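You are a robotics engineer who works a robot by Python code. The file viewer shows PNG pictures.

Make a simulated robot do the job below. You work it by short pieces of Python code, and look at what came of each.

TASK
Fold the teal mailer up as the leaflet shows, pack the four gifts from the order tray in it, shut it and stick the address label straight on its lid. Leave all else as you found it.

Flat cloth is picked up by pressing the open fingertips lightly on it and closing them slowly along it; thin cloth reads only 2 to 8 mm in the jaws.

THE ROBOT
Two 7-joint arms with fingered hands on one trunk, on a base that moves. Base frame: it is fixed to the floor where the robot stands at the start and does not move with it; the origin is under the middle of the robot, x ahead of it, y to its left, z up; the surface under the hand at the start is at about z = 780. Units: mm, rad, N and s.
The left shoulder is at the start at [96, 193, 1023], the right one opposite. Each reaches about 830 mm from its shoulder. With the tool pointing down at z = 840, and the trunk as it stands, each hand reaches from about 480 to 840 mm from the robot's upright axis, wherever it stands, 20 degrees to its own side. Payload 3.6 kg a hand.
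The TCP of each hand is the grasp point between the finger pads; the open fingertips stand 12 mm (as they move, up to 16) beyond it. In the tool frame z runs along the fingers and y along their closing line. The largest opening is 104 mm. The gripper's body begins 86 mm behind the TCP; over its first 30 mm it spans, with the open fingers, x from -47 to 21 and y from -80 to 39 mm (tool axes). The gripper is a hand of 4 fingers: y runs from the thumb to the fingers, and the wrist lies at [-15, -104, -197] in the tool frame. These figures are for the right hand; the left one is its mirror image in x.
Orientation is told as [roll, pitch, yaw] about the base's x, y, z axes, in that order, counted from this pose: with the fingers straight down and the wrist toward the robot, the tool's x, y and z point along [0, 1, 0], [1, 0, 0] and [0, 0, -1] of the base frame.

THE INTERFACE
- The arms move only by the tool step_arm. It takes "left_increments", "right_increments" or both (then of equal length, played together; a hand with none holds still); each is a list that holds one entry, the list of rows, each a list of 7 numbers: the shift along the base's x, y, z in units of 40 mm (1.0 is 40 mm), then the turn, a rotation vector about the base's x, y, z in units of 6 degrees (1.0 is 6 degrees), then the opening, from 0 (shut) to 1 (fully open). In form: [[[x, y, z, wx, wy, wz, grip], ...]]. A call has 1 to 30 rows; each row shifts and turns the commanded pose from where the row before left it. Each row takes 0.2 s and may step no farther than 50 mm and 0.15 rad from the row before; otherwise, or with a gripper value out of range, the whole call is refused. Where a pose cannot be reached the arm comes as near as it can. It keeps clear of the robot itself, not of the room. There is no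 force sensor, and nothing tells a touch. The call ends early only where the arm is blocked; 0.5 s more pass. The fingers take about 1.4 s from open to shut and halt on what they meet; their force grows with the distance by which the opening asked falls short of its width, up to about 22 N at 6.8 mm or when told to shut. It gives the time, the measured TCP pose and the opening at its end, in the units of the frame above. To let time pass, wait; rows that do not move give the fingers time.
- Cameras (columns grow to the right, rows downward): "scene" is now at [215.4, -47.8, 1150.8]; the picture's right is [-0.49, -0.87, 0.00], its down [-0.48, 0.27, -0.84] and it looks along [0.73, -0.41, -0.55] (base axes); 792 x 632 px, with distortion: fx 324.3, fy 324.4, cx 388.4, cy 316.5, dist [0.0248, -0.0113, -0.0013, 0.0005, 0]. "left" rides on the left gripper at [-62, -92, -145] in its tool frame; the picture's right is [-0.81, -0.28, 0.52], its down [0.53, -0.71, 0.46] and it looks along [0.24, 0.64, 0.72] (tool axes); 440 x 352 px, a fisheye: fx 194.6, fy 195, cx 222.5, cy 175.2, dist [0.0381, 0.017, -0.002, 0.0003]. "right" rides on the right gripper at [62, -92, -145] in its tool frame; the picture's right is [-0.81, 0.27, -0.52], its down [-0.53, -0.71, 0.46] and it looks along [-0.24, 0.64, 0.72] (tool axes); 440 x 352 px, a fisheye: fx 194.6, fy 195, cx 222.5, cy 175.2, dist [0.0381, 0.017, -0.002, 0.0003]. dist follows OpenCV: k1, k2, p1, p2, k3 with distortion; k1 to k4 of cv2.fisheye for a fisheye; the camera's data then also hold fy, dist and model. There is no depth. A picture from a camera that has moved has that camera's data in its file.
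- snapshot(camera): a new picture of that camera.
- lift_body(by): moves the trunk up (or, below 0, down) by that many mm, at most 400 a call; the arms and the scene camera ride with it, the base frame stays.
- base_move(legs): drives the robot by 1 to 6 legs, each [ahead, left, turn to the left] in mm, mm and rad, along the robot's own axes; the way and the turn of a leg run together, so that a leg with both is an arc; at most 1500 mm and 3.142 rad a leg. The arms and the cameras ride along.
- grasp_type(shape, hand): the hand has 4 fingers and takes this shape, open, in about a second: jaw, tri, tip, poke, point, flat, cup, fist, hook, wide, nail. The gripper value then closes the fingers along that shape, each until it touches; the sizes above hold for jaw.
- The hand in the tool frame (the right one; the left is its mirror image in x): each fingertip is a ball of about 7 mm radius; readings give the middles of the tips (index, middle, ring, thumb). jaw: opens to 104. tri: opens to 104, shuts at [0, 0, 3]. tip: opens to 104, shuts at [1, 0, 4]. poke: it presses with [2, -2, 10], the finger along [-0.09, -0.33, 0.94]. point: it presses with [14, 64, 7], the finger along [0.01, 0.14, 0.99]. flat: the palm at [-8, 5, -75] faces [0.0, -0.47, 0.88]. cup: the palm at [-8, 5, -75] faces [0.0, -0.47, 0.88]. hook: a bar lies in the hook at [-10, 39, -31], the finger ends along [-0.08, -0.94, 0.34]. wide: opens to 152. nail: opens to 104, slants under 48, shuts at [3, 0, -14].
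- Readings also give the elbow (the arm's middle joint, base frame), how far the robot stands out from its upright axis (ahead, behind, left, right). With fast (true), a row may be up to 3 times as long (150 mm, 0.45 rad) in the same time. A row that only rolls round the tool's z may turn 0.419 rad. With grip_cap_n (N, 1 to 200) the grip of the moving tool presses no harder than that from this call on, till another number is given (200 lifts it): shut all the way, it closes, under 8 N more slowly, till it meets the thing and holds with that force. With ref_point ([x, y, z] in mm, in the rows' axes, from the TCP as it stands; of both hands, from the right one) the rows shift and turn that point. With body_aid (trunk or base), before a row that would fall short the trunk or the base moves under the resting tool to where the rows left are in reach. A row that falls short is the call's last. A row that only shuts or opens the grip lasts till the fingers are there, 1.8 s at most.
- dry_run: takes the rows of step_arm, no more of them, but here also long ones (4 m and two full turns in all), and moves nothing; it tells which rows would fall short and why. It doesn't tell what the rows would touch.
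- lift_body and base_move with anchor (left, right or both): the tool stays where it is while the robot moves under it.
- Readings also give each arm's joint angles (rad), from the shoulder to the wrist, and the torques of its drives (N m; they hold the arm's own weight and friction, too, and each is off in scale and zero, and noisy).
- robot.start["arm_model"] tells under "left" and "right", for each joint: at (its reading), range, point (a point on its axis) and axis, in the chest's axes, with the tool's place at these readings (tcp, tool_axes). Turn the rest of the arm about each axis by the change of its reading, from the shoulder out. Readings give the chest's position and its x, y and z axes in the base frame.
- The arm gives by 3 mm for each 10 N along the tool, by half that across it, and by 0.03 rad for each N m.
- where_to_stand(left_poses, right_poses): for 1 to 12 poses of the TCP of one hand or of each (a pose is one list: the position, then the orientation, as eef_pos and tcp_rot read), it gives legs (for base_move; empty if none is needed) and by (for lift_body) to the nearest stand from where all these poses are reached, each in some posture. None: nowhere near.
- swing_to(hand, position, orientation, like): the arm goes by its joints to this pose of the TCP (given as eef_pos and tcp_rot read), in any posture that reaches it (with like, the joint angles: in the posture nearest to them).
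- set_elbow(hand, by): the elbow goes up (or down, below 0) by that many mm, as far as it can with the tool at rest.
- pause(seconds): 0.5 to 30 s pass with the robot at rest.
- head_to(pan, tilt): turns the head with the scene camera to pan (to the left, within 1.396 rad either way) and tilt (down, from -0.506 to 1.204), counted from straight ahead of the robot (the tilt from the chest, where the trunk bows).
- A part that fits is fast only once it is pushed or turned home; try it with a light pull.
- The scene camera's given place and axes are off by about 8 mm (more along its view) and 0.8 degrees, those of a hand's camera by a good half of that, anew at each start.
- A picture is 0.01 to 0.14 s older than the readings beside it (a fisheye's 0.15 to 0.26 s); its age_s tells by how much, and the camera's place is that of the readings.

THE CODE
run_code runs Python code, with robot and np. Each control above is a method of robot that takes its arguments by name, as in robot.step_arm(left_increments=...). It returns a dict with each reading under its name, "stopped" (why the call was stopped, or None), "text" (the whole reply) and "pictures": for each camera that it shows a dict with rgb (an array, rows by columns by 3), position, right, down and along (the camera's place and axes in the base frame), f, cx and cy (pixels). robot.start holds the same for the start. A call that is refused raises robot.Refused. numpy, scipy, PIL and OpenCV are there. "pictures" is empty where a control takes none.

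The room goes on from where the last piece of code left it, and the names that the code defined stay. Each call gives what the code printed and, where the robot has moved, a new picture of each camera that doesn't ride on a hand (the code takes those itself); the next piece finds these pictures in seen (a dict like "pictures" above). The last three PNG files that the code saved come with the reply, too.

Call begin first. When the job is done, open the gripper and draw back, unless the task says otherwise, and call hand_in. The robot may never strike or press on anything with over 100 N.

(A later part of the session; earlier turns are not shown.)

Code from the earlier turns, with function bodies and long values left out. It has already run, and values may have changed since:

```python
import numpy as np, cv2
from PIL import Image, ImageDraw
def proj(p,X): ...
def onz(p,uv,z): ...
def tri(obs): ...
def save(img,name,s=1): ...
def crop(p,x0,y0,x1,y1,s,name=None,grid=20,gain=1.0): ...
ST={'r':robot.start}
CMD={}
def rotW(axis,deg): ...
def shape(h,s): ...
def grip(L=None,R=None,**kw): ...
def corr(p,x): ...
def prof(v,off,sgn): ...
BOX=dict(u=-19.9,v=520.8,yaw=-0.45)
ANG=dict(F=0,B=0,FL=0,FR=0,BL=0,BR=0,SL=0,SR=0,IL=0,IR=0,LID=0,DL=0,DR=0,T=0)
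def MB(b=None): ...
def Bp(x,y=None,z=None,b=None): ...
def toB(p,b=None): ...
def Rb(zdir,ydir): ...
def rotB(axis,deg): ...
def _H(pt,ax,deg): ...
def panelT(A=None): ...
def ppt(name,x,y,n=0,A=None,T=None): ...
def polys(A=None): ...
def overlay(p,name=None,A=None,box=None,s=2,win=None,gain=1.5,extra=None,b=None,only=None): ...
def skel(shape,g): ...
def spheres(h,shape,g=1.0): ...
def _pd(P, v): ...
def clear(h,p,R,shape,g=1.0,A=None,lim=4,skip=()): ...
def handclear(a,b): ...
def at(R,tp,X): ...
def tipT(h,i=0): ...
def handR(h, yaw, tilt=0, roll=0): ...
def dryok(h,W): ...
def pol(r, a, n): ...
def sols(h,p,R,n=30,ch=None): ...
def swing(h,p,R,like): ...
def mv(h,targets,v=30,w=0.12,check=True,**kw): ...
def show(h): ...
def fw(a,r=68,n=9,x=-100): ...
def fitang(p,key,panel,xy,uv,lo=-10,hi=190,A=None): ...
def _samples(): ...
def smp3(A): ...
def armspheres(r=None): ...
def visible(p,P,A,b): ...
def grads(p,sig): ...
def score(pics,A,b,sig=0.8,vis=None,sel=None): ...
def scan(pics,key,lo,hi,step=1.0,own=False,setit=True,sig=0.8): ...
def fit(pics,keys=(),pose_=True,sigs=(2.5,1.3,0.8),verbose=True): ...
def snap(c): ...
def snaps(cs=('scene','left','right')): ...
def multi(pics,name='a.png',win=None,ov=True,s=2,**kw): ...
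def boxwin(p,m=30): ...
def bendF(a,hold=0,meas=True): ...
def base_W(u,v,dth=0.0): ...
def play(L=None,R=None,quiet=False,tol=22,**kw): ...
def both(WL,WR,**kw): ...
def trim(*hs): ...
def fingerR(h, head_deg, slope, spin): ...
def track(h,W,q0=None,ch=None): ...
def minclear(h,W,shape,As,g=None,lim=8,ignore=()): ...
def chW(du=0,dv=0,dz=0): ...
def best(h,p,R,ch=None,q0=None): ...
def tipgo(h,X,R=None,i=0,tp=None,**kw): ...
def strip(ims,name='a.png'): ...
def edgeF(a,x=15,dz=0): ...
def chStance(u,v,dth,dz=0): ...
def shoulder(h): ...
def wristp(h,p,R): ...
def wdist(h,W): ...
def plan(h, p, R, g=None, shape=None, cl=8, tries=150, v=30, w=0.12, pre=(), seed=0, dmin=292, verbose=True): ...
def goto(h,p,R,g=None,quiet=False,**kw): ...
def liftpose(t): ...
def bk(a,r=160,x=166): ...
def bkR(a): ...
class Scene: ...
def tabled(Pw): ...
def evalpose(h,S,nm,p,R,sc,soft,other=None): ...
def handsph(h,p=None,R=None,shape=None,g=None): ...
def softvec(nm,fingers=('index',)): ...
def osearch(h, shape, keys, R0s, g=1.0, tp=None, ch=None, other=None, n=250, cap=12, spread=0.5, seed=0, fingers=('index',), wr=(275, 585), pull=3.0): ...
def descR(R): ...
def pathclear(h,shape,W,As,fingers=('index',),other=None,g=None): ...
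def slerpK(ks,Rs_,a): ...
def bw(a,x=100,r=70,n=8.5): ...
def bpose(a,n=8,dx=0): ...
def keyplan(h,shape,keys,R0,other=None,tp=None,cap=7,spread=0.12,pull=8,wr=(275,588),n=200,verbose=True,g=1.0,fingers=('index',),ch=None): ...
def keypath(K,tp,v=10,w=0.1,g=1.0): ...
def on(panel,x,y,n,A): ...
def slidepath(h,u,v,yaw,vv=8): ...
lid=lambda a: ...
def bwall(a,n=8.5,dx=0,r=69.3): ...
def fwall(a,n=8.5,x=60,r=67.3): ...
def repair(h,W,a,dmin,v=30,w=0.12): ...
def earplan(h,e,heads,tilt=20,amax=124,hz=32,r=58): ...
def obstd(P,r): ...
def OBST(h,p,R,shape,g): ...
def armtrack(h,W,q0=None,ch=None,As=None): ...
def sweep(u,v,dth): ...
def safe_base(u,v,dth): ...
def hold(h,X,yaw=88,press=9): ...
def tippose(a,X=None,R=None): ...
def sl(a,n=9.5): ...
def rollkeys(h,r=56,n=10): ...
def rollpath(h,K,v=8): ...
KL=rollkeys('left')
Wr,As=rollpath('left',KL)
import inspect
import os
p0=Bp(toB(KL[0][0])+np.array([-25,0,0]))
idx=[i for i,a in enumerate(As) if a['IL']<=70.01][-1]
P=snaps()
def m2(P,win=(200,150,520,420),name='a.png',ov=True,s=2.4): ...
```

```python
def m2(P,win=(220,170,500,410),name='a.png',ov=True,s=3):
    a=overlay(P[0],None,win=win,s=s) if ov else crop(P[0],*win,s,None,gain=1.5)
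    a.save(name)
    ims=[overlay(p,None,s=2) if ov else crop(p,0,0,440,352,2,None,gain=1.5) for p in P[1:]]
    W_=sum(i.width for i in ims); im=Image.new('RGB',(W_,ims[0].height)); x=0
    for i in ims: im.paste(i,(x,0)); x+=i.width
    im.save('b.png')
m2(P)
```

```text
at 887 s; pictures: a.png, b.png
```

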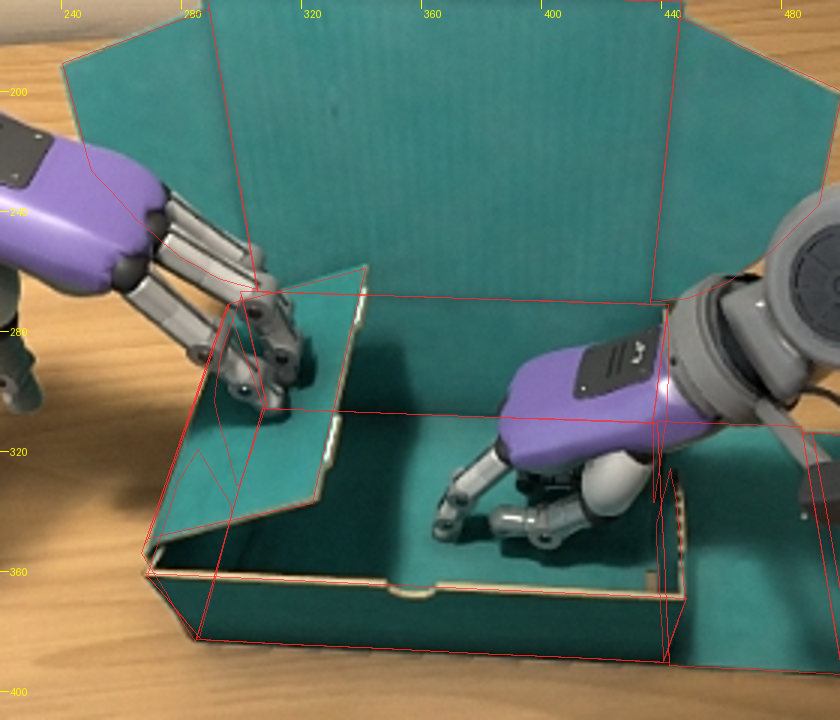

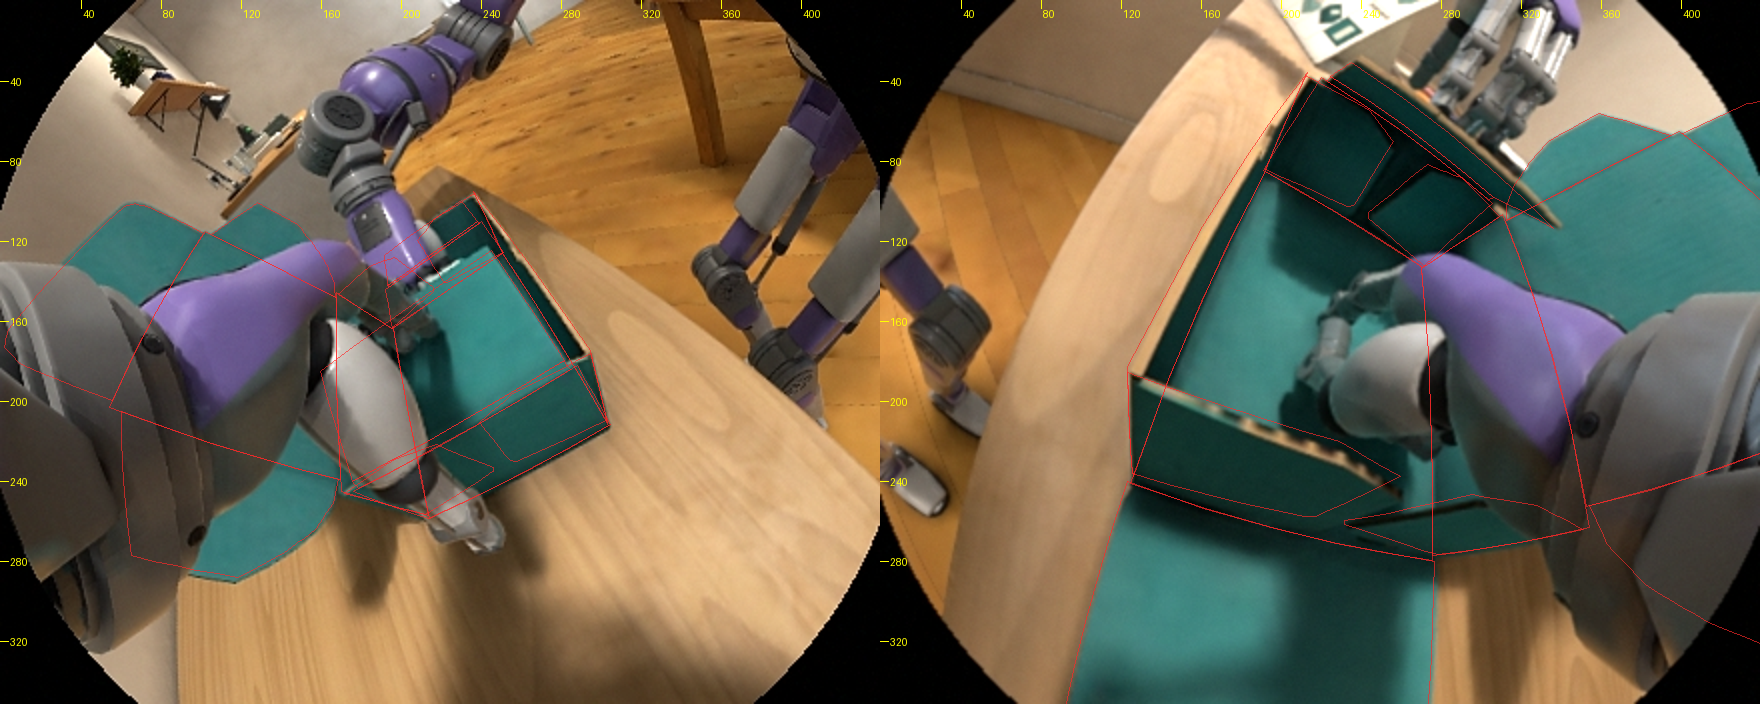

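```python
idx2=[i for i,a in enumerate(As) if a['IL']<=135.01][-1]; print(idx2)
play(L=Wr[idx+1:idx2+1])
show('left'); show('right')
ANG.update(As[idx2])
P=snaps(); m2(P)
```

```text
26
left p [ 538.6 -420.8  840.6] err [-0.7   1.26  1.53] rerr [ 0.23 -0.28  0.29] w 43.8
left tcp [-98.44 -12.27  60.6 ] cmd [-97.76 -11.    59.07] tipsB [[-69.7, -18.4, 56.8], [-68.7, -1.5, 56.6], [-71.1, 14.7, 59.5], [-126.2, -12.8, 58.0]] tq [ 8.37  4.33  5.71  0.97  0.47 -0.51 -0.01]
right tcp [65.99 -4.62  7.  ] cmd [65.89 -6.04  0.31] tipsB [[0.9, -7.3, 7.5], [76.2, 2.4, 65.7], [81.9, 18.0, 69.9], [34.2, -16.7, 35.1]] tq [ 8.73  0.5   3.58  1.5  -0.49 -0.57 -0.18]
at 892 s; pictures: scene, a.png, b.png
```

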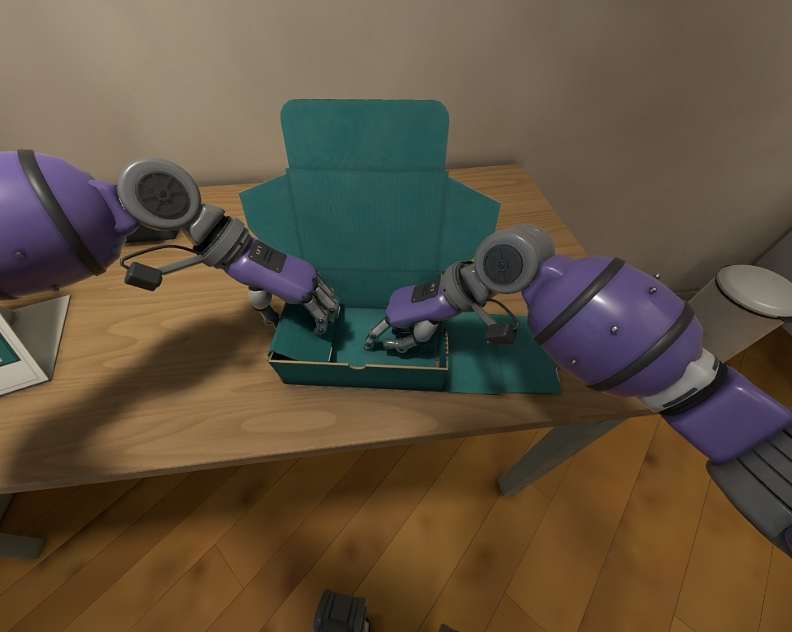

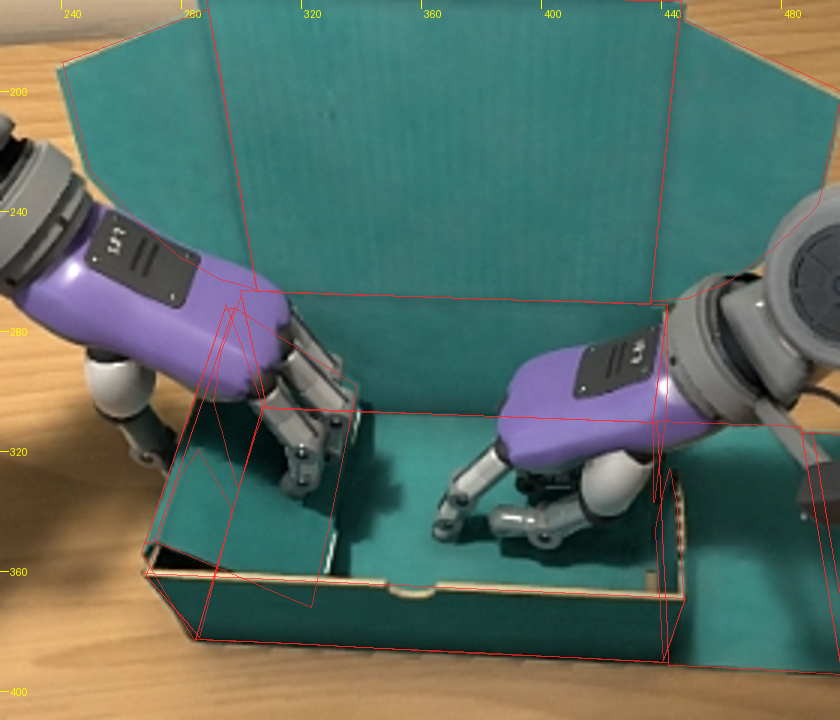

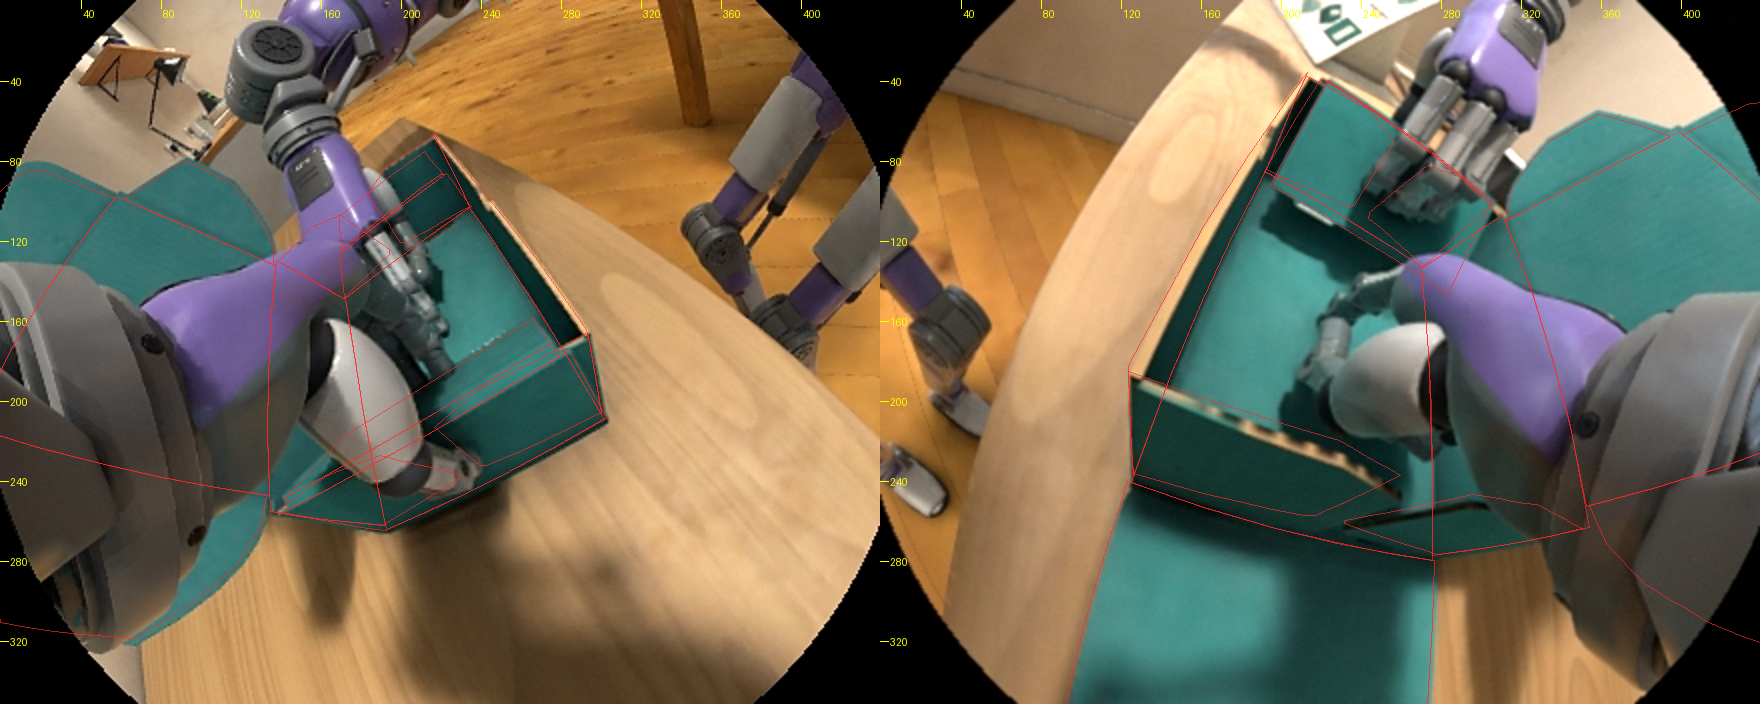

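```python
play(L=Wr[idx2+1:])
show('left'); show('right')
ANG.update(As[-1])
P=snaps(); m2(P)
```

```text
left p [ 546.4 -411.5  824.6] err [-2.09 -3.64 11.4 ] rerr [-0.89  0.1  -0.05] w 36.6
left tcp [-110.48  -10.77   44.6 ] cmd [-114.67  -11.     33.2 ] tipsB [[-85.3, -16.9, 42.7], [-84.4, 0.9, 41.6], [-84.9, 16.2, 44.8], [-128.8, -11.9, 43.2]] tq [ 2.17 10.13  0.54 -3.94 -2.3   1.32 -0.24]
right tcp [66.   -5.93  6.1 ] cmd [65.89 -6.04  0.31] tipsB [[0.6, -9.7, 8.9], [75.8, 1.1, 64.8], [81.5, 16.8, 69.1], [34.0, -17.9, 34.1]] tq [ 9.4   1.07  4.36  1.91 -0.29 -0.65 -0.2 ]
at 893 s; pictures: scene, a.png, b.png
```

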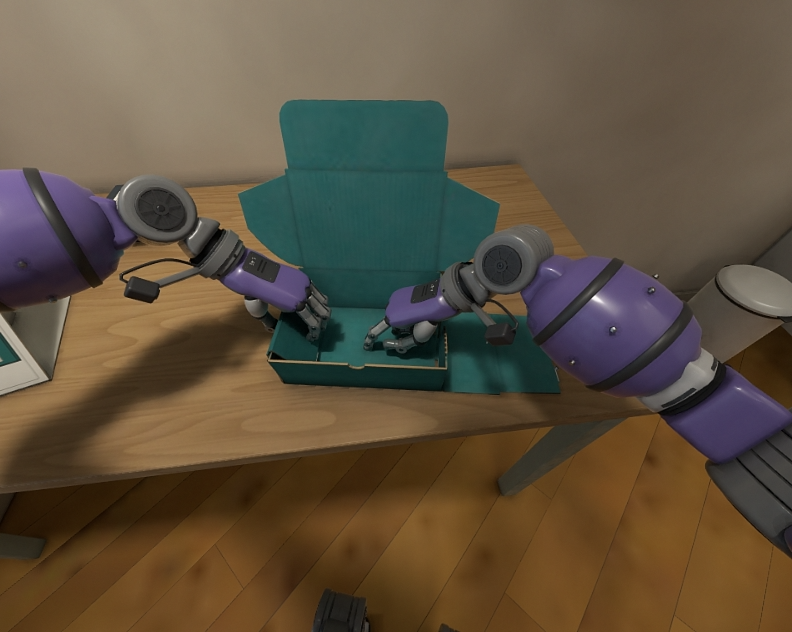

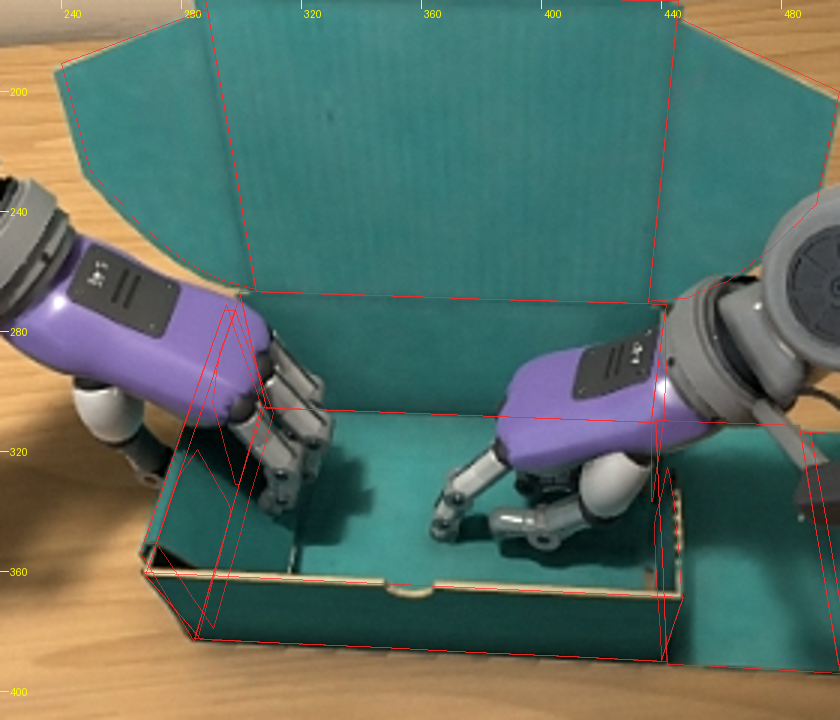

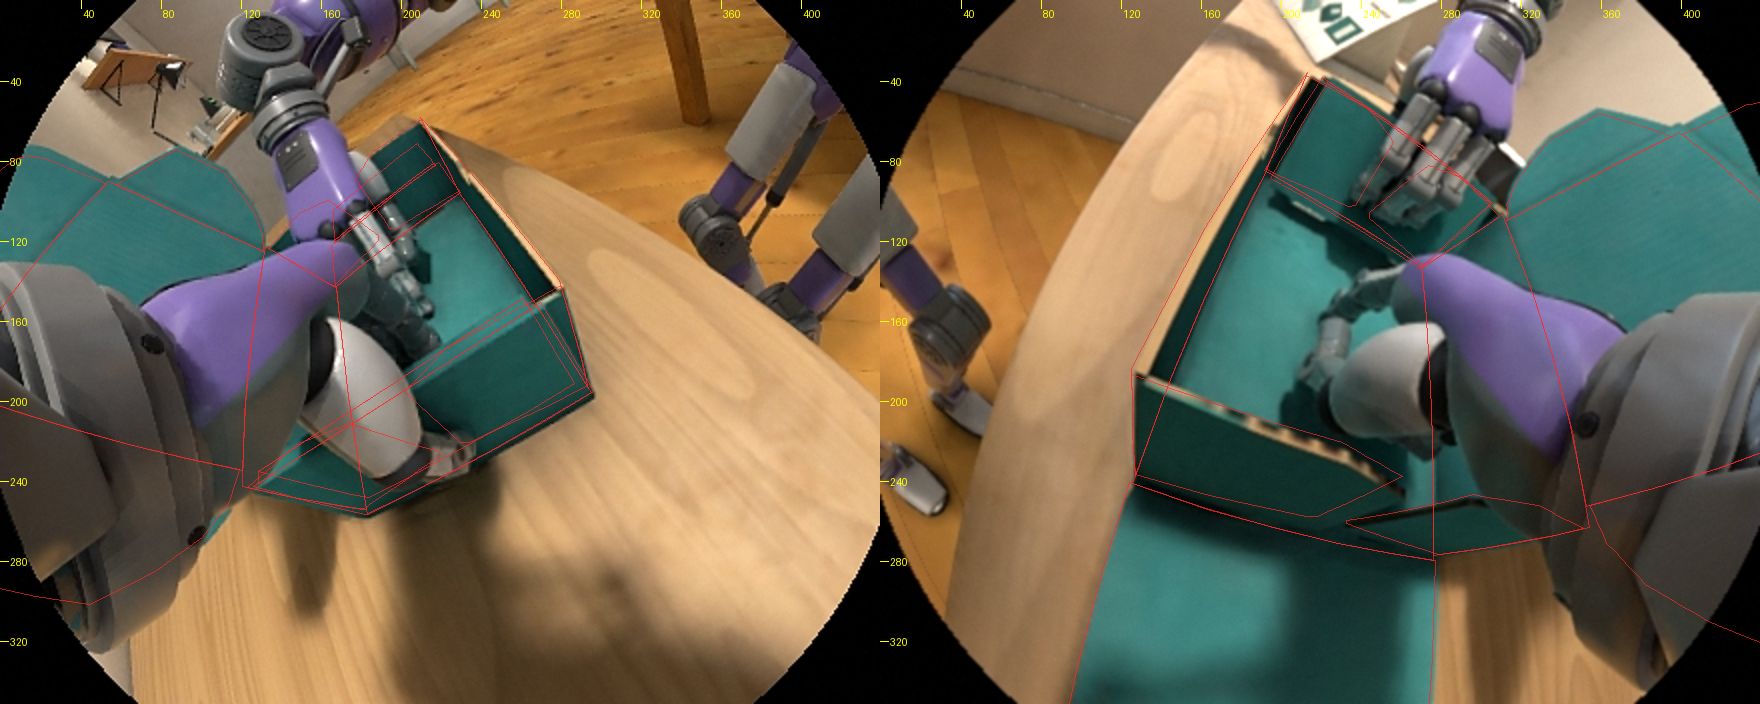

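```python
R=Wr[-1][1]
mv('left',[(Bp(-111,-11,46),R,0.13)],v=8)
show('left')
P=snaps()
a=crop(P[0],240,260,380,390,6,'a.png',gain=2.0)
b=crop(P[2],170,20,340,160,5,'b.png',gain=2.0)
c=crop(P[1],110,90,320,280,4,'c.png',gain=2.0)
```

```text
left p [ 546.  -411.2  826. ] err [-0.49 -0.26  0.  ] rerr [-0.19  0.12  0.18] w 35.4
left tcp [-110.52  -11.27   46.  ] cmd [-111.  -11.   46.] tipsB [[-85.3, -17.3, 43.9], [-84.5, 0.5, 42.7], [-85.0, 15.8, 45.8], [-128.8, -11.9, 43.8]] tq [10.06  8.06  6.66 -0.24 -0.07  0.18  0.01]
at 894 s; pictures: scene, a.png, b.png, c.png
```

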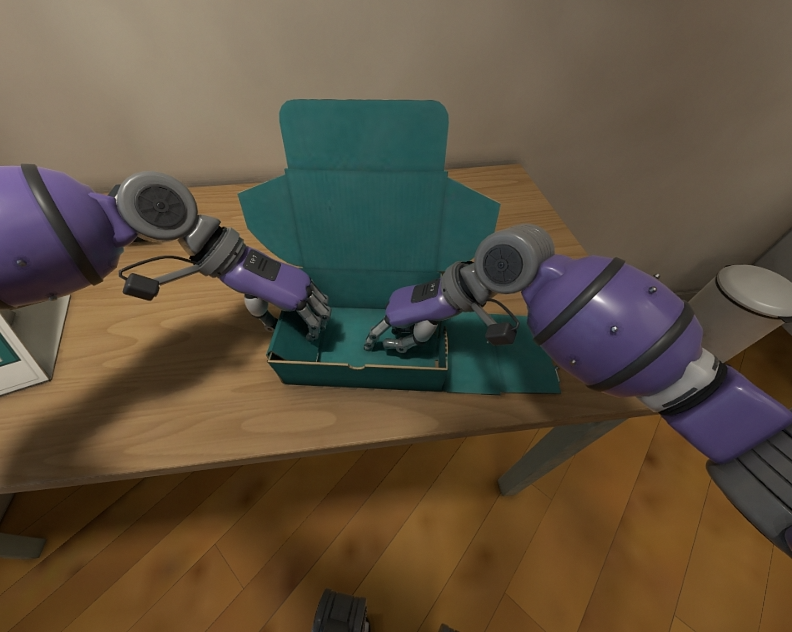

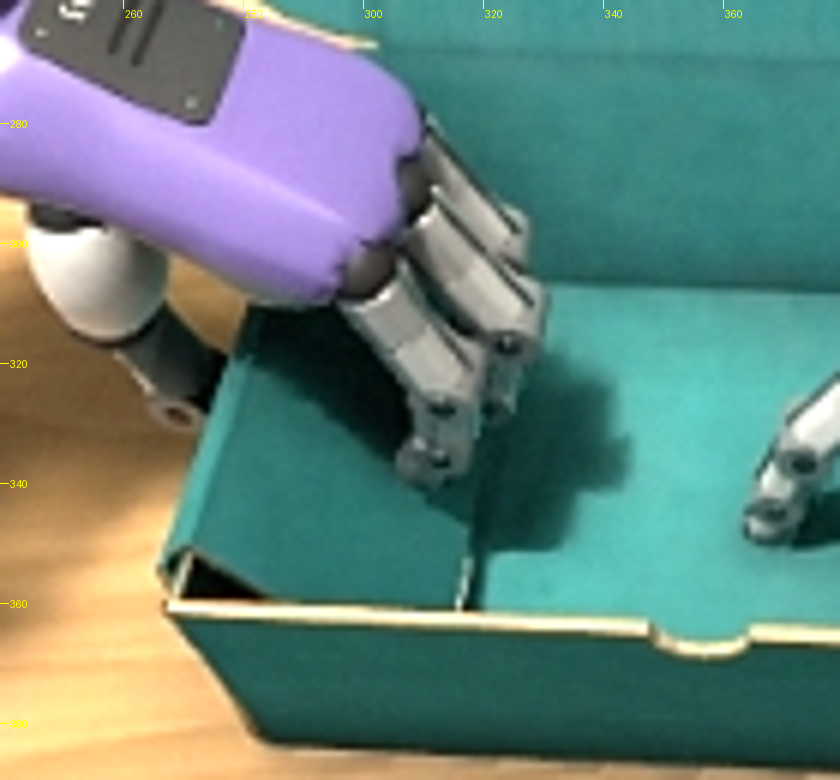

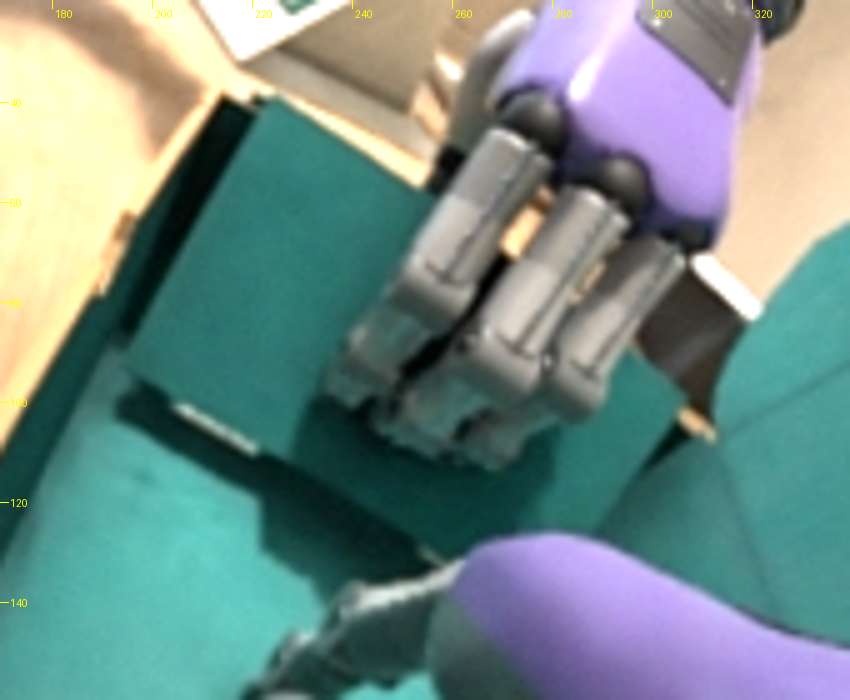

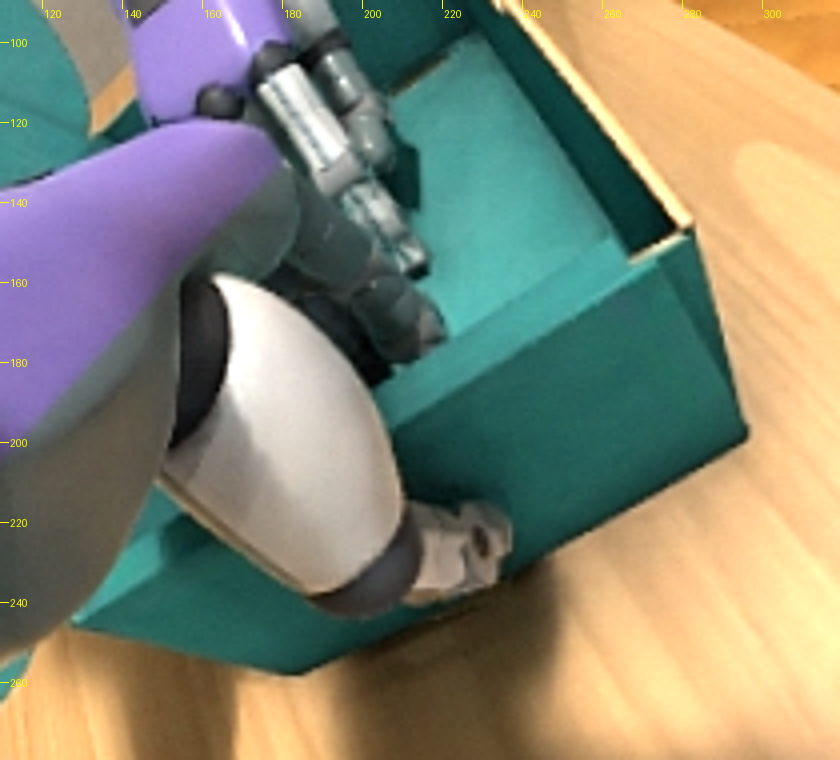

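```python
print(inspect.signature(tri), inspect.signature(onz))
def tB(*a):
    r=tri(list(a)); 
    return (np.round(toB(r[0]),1),r[1:]) if isinstance(r,tuple) else np.round(toB(r),1)
print('tab back end',tB((P[0],(317.7,352.7)),(P[2],(221,109.5))))
print('inner crease front',tB((P[0],(270.8,351.3)),(P[2],(224.5,39)),(P[1],(266,154.5))))
print('outer crease front',tB((P[0],(266.5,354.5)),(P[1],(273.5,155.5))))
print('inner crease back',tB((P[2],(305.5,99)),(P[1],(128,243))))
for k in ['IL']:
    for I in [145,150,155]:
        A=dict(ANG); A['IL']=I
        print(I,[np.round(ppt('IL',-x,y,0,A=A),1) for x,y in [(207.7,-75),(289.5,-75),(293,-25)]], [np.round(proj(P[2],Bp(ppt('IL',-x,y,0,A=A))),1) for x,y in [(207.7,-75),(289.5,-75),(293,-25)]])
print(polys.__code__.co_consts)
```

```text
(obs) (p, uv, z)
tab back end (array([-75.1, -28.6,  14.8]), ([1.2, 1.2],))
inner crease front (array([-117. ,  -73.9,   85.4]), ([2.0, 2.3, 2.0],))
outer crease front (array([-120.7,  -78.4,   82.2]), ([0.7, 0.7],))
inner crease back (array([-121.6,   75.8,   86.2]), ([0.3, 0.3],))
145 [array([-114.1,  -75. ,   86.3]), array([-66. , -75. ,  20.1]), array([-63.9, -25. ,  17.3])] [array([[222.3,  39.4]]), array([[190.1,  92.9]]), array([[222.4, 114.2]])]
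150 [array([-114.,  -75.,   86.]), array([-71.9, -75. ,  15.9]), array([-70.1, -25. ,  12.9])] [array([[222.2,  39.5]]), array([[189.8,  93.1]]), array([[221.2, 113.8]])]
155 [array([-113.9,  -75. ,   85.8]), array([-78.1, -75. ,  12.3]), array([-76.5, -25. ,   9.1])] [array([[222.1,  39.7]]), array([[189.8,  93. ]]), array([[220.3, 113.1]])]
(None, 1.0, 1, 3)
at 894 s; pictures: none, as the robot has not moved
```

```python
grip(L=0.08,grip_cap_n=200)
show('left'); show('right')
P=snaps()
a=crop(P[0],240,260,380,390,6,'a.png',gain=2.0)
b=crop(P[2],170,20,340,160,5,'b.png',gain=2.0)
c=crop(P[1],110,90,320,280,4,'c.png',gain=2.0)
```

```text
left p [ 546.1 -410.8  826.4] err [-0.39  0.14  0.4 ] rerr [-0.1   0.06  0.18] w 28.8
left tcp [-110.91  -11.41   46.4 ] cmd [-111.  -11.   46.] tipsB [[-88.0, -17.6, 42.2], [-87.0, -0.5, 42.4], [-88.1, 16.5, 46.5], [-127.1, -12.8, 44.1]] tq [ 9.86  7.69  6.87 -0.4   0.03 -0.05 -0.01]
right tcp [63.59 -5.7   5.8 ] cmd [65.89 -6.04  0.31] tipsB [[-1.3, -7.7, 7.1], [73.5, 1.4, 64.5], [79.2, 17.1, 68.7], [31.7, -17.7, 33.8]] tq [ 9.01  1.04  4.11  1.45 -0.59 -0.68 -0.24]
at 895 s; pictures: scene, a.png, b.png, c.png
```

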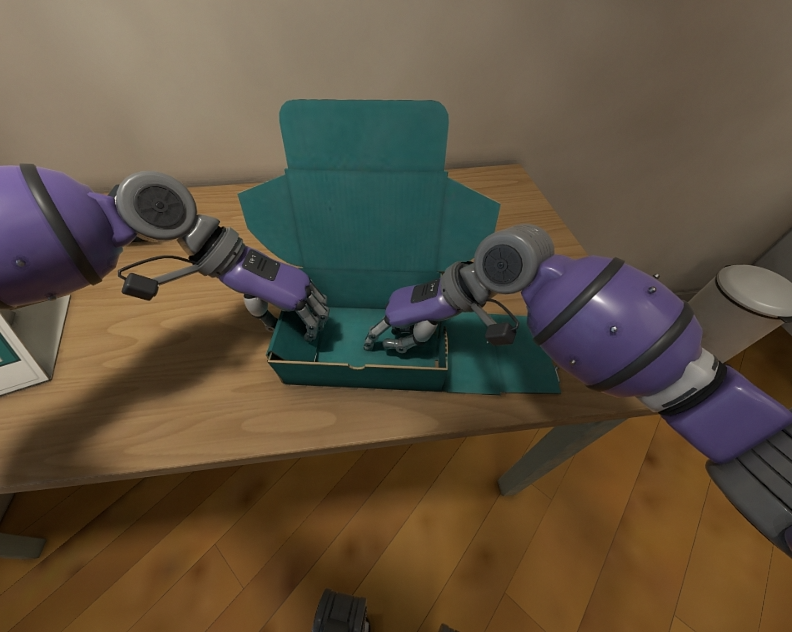

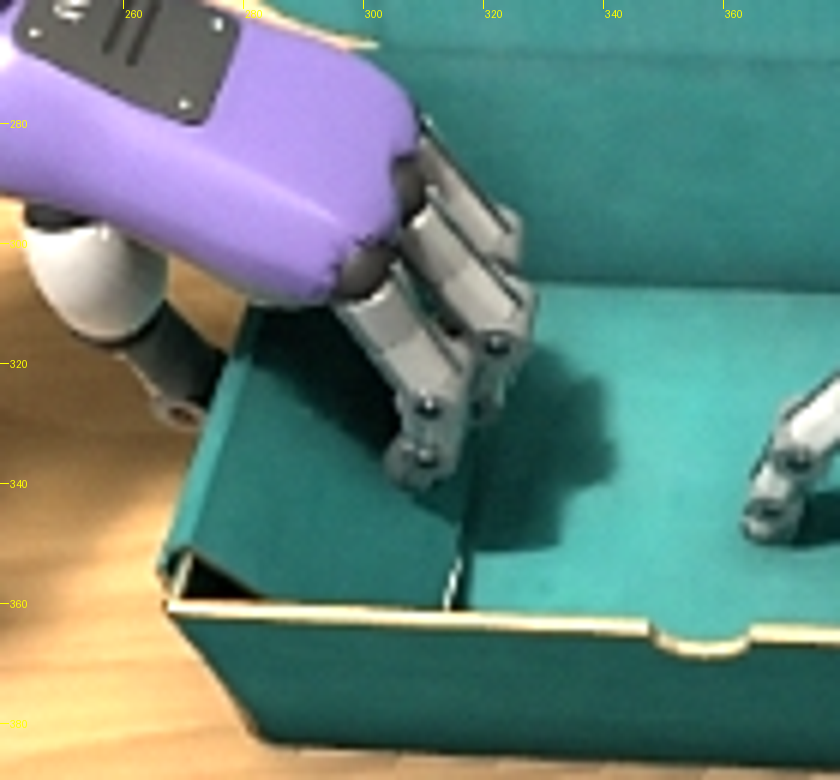

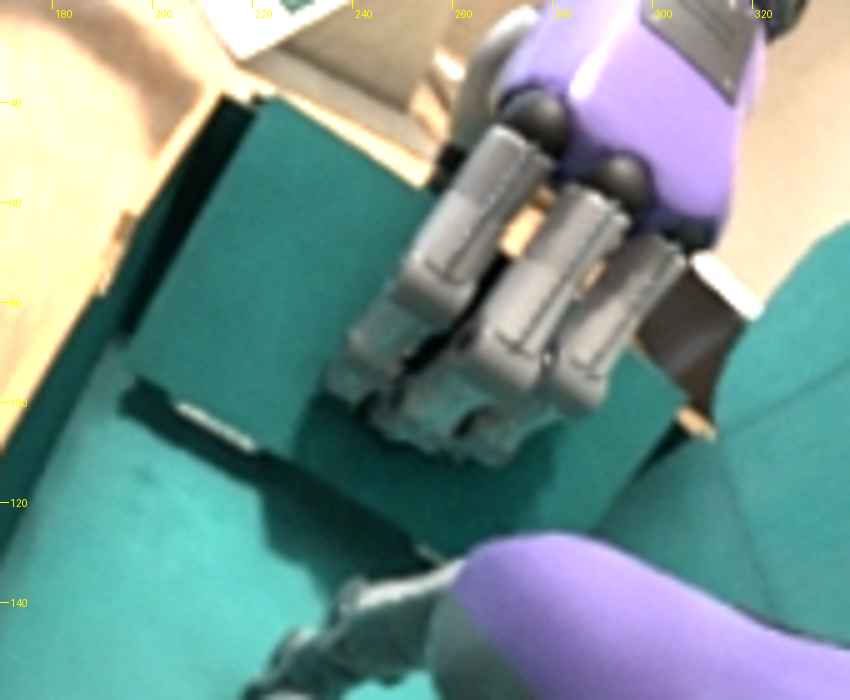

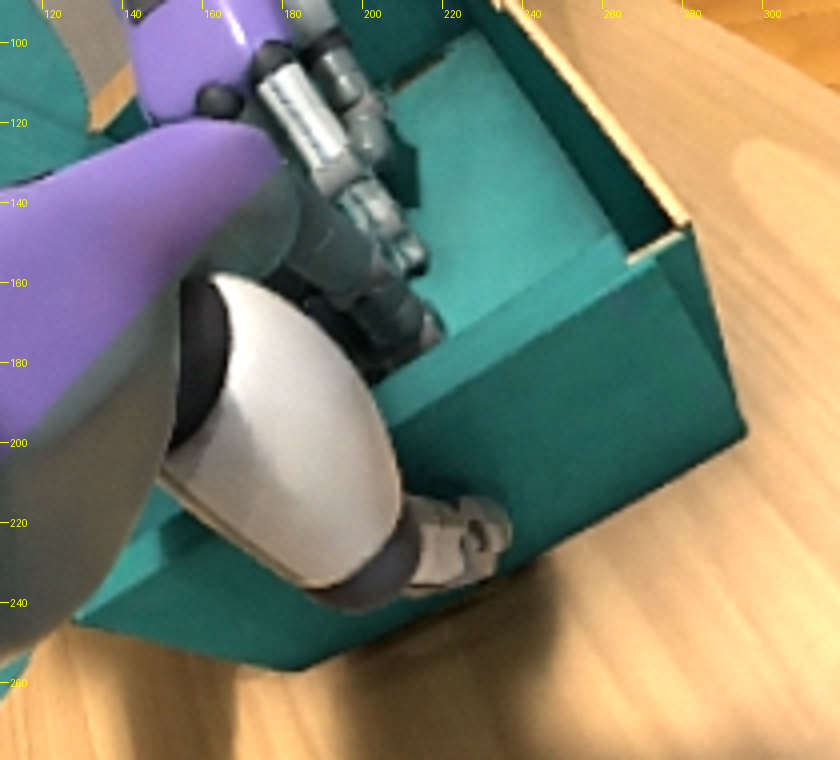

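```python
grip(L=0.30)
PL=polys(ANG) if True else None
for k in ['FL','BL','FR','BR']:
    print(k,np.round(PL[k],1).tolist())
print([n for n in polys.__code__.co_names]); 
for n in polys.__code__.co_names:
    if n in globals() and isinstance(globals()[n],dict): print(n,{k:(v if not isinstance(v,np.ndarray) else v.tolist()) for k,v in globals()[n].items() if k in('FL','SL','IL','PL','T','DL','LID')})
show('left')
```

```text
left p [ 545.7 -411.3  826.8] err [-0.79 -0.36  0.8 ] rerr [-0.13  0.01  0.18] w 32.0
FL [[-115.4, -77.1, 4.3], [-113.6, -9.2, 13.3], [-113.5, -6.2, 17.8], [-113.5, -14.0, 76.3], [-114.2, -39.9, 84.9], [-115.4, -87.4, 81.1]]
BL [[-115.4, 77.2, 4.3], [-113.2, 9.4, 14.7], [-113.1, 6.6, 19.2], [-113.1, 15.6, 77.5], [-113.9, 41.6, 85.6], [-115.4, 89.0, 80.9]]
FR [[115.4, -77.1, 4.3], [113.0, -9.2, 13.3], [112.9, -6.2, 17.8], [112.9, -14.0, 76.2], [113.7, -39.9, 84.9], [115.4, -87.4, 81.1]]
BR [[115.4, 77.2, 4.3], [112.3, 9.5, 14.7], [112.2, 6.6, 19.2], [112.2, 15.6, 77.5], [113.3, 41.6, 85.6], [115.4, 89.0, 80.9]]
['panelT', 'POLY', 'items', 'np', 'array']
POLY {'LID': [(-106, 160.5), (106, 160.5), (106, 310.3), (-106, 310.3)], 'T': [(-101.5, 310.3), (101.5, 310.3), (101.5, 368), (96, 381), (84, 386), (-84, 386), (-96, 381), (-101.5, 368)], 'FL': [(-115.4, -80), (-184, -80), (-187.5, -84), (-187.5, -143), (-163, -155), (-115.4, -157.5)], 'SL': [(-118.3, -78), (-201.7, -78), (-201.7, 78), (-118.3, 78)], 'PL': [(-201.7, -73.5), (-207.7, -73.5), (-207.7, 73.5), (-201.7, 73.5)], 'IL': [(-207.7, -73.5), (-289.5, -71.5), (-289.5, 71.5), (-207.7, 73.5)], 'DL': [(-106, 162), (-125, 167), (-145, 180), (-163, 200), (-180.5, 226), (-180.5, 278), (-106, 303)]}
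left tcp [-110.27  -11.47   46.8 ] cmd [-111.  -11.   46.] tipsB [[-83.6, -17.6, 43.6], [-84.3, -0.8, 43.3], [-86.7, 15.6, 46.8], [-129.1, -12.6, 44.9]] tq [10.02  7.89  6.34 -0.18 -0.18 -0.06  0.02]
at 895 s; pictures: scene
```

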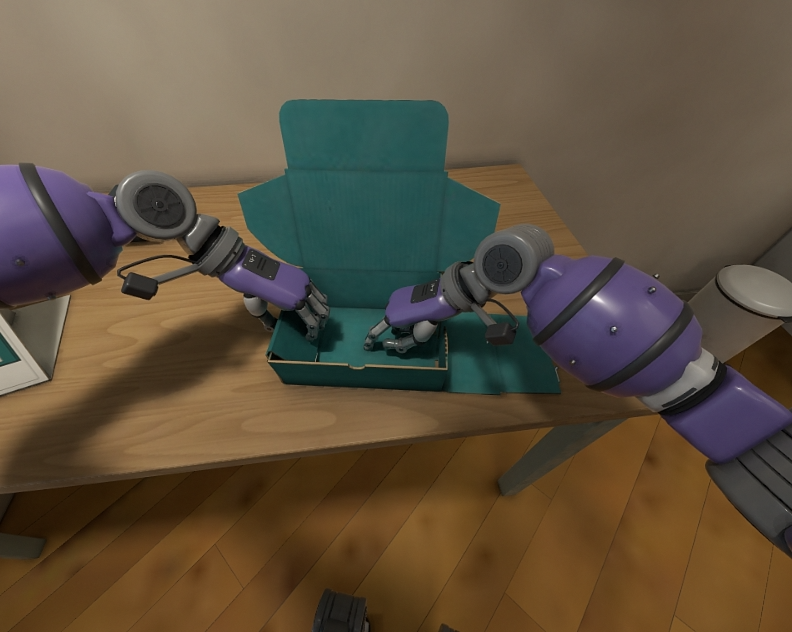

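```python
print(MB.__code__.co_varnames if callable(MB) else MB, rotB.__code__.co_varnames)
def RB(z,y):
    z=np.array(z,float); z/=np.linalg.norm(z); y=np.array(y,float); y-=z*(y@z); y/=np.linalg.norm(y)
    return MB()@np.column_stack([np.cross(y,z),y,z])
from scipy.spatial.transform import Rotation as Rot_
def shakeR(slope,g,yaw=0):
    z=np.array([-np.cos(np.radians(slope))*np.cos(np.radians(yaw)),np.cos(np.radians(slope))*np.sin(np.radians(yaw)),-np.sin(np.radians(slope))])
    R=RB(z,[0,1,0]); d=14+104*g
    a=np.arctan2(28,d)
    best_=None
    for sg in(1,-1):
        R2=R@Rot_.from_rotvec([0,0,sg*a]).as_matrix()
        dz=abs((R2@np.array([-28,d/2,0])-R2@np.array([0,-d/2,2]))[2])
        if best_ is None or dz<best_[0]: best_=(dz,R2)
    return best_[1]
for slope in (10,15,20,30):
    g=0.85; R=shakeR(slope,g); d=14+104*g
    p=at(R,[-14,0,1-8],Bp(114,0,92))
    print(slope,np.round(toB(p)),'wrist',np.round(toB(p+R@np.array([-15,-104,-197]))),'cam',np.round(toB(p+R@np.array([62,-92,-145]))),'wd',wdist('right',p,R))
    print(best('right',p,R))
print(ST['r']['right_joints'] if 'right_joints' in ST['r'] else [k for k in ST['r']])
```

```text
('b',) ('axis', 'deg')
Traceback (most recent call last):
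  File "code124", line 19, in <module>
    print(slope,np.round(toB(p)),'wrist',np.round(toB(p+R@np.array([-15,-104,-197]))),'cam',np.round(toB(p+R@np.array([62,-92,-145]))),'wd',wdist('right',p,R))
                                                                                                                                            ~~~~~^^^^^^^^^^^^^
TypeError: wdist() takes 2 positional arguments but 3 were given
at 895 s; pictures: none, as the robot has not moved
```

```python
print([k for k in ST['r']])
for slope in (10,15,20,30):
    g=0.85; R=shakeR(slope,g); d=14+104*g
    p=at(R,[-14,0,1-8],Bp(114,0,92))
    print(slope,np.round(toB(p)),'wrist',np.round(toB(p+R@np.array([-15,-104,-197]))),'cam',np.round(toB(p+R@np.array([62,-92,-145]))))
    print(best('right',p,R))
```

```text
['stopped', 'text', 'clock', 'left_eef_pos', 'left_tcp_rot', 'left_width', 'left_shape', 'left_fingertips', 'left_joint angles', 'left_joint torques', 'left_elbow', 'right_eef_pos', 'right_tcp_rot', 'right_width', 'right_shape', 'right_fingertips', 'right_joint angles', 'right_joint torques', 'right_elbow', "left joints allow a turn about the tool's z of", 'trunk travel left (down, up)', 'robot x, y, heading', 'stands out', 'chest position', 'chest axes', 'head pan, tilt', 'pictures']
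10 [105.  -4. 104.] wrist [ 306. -100.   97.] cam [ 241. -109.  164.]
((np.float64(0.0), array([ 0.79,  0.49, -0.55,  1.74,  1.97, -0.58, -0.12]), array([317.72,  14.02,  85.99])), 0.77)
15 [104.  -4. 103.] wrist [ 305. -100.  114.] cam [ 235. -109.  175.]
((np.float64(0.0), array([ 0.84,  0.56, -0.62,  1.79,  1.86, -0.53, -0.  ]), array([337.09,  14.63,  98.93])), 0.72)
20 [103.  -4. 102.] wrist [ 302. -100.  130.] cam [ 227. -109.  185.]
((np.float64(0.0), array([ 0.9 ,  0.62, -0.69,  1.83,  1.72, -0.48,  0.14]), array([355.42,  17.2 , 113.36])), 0.68)
30 [101.  -4. 100.] wrist [ 293. -100.  162.] cam [ 209. -109.  203.]
((np.float64(0.0), array([ 1.28,  0.81, -1.16,  1.91,  1.43, -0.26,  0.58]), array([418.13,  38.57, 188.33])), 0.6)
at 895 s; pictures: none, as the robot has not moved
```

```python
p,R=CMD['right'][:2] if isinstance(CMD['right'],(tuple,list)) else (None,None)
print(type(CMD['right']))
mv('right',[(p+np.array([0,0,10]),R)],v=5,quiet=True)
mv('right',[(Bp(toB(p)+np.array([10,-10,140])),R)],v=25)
shape('right','jaw')
g=0.85; Rs=shakeR(13,g)
ps=at(Rs,[-14,0,-7],Bp(114,0,118))
goto('right',ps,Rs,g)
show('right'); show('left')
P=snaps(); 
m2(P,ov=False)
```

```text
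<class 'tuple'>
right p [ 441.6 -566.2  921.8] err [ 0.86 -1.09  1.49] rerr [ 0.   -0.08  0.57] w 0.0
right p [ 437.2 -595.9  912. ] err [ 1.45 -0.36  2.42] rerr [-0.17 -0.43 -0.39] w 89.6
right tcp [103.66  -2.28 132.  ] cmd [103.66  -2.28 132.  ] tipsB [[95.9, 45.0, 150.4], [99.5, 49.7, 134.4], [106.4, 56.0, 120.7], [103.7, -52.7, 118.2]] tq [ 7.85  2.28  6.11  4.57  0.6   0.24 -0.12]
left tcp [-111.13  -11.43   45.8 ] cmd [-111.  -11.   46.] tipsB [[-88.0, -17.4, 42.0], [-85.7, 0.4, 41.4], [-90.4, 16.0, 46.1], [-132.6, -11.9, 43.1]] tq [ 9.61  6.74  6.65  0.5   0.39 -0.18  0.03]
at 903 s; pictures: scene, a.png, b.png
```

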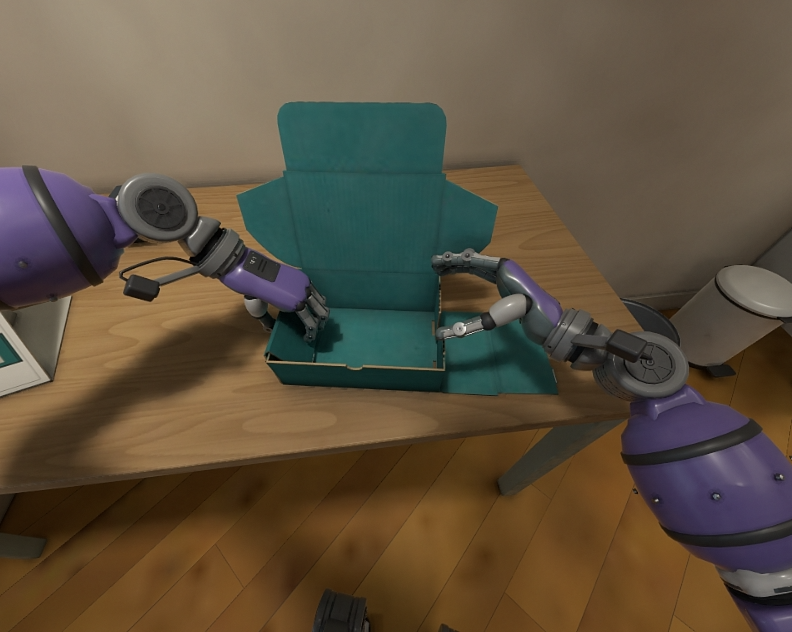

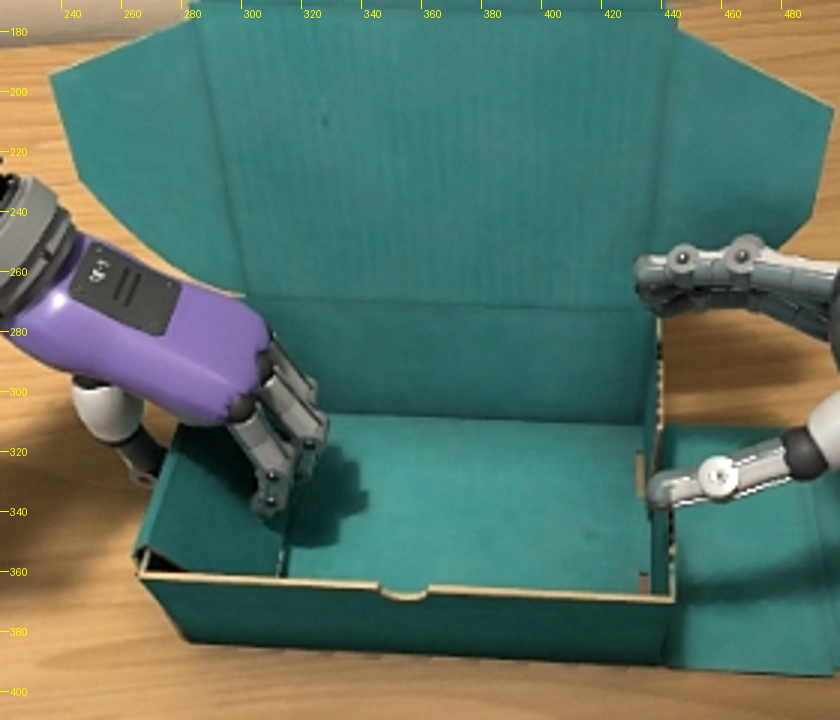

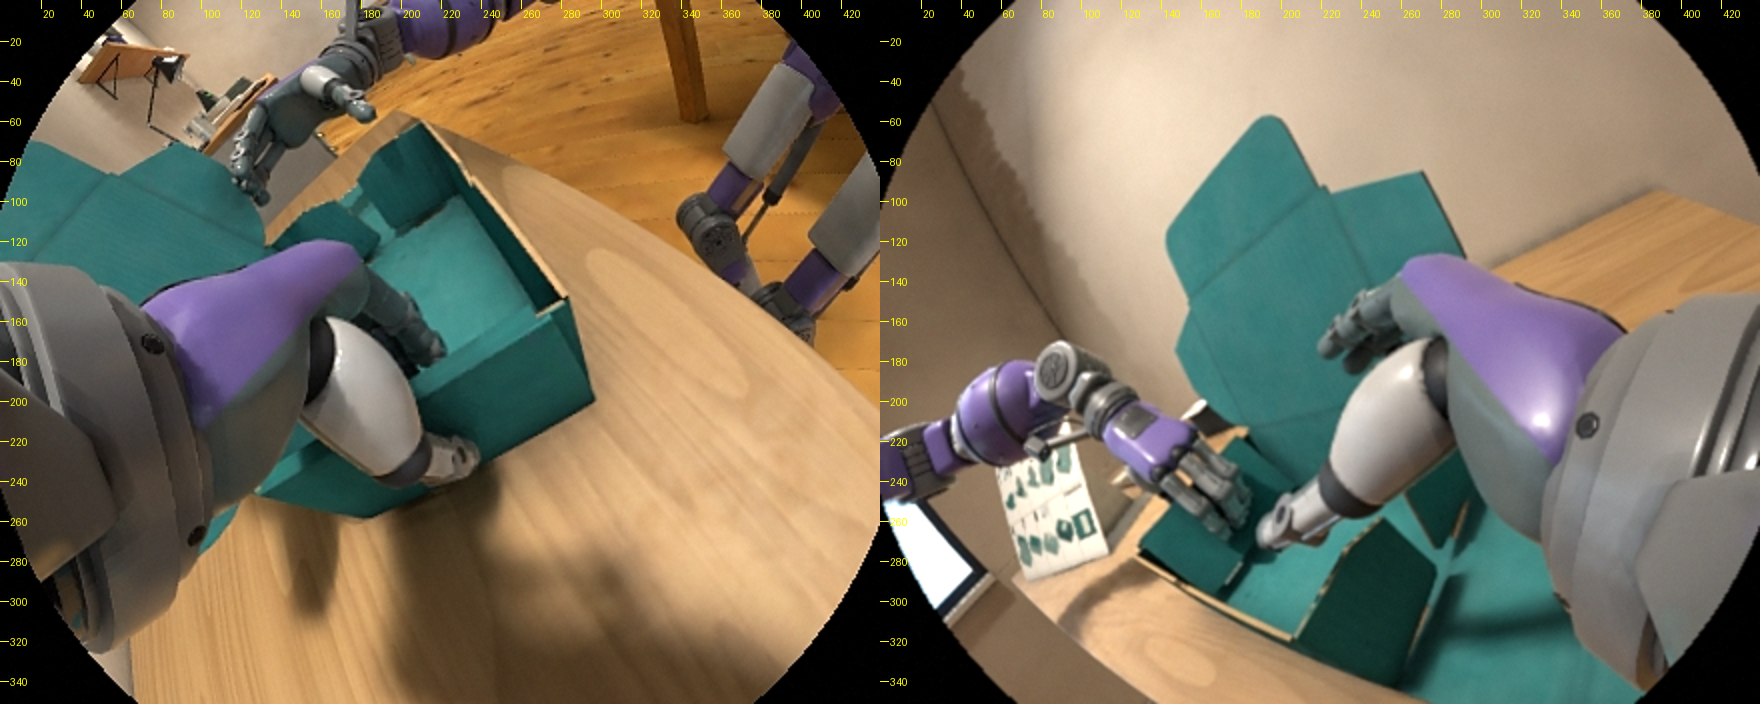

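```python
ANG['IL']=150
fit(P,keys=('F','B','LID','FR','BR'))
print(BOX,ANG)
show('right'); show('left')
m2(P)
```

```text
BOX {'u': 70.6, 'v': 506.6, 'yaw': -21.0} {'F': 84.8, 'B': 80.0, 'LID': -1.4, 'FR': 88.7, 'BR': 91.7} score 499
{'u': 70.55000000000003, 'v': 506.6499999999999, 'yaw': -20.983333333333338} {'F': 84.75, 'B': 80.0, 'FL': 91.5, 'FR': 88.7, 'BL': 91.85000000000001, 'BR': 91.70000000000005, 'SL': 89.0, 'SR': 0.0, 'IL': 150.0, 'IR': 0.0, 'LID': -1.4000000000000004, 'DL': 0.6000000000000009, 'DR': 15.050000000000013, 'T': -1.450000000000001}
right tcp [109.58  -0.84 132.  ] cmd [109.58  -0.84 132.  ] tipsB [[101.5, 46.4, 150.4], [105.1, 51.1, 134.4], [112.1, 57.5, 120.7], [109.9, -51.2, 118.2]] tq [ 7.85  2.28  6.11  4.57  0.6   0.24 -0.12]
left tcp [-105.16  -11.05   45.8 ] cmd [-105.03  -10.62   46.  ] tipsB [[-82.0, -16.9, 42.0], [-79.8, 0.9, 41.4], [-84.6, 16.5, 46.1], [-126.7, -11.6, 43.1]] tq [ 9.61  6.74  6.65  0.5   0.39 -0.18  0.03]
at 903 s; pictures: a.png, b.png
```

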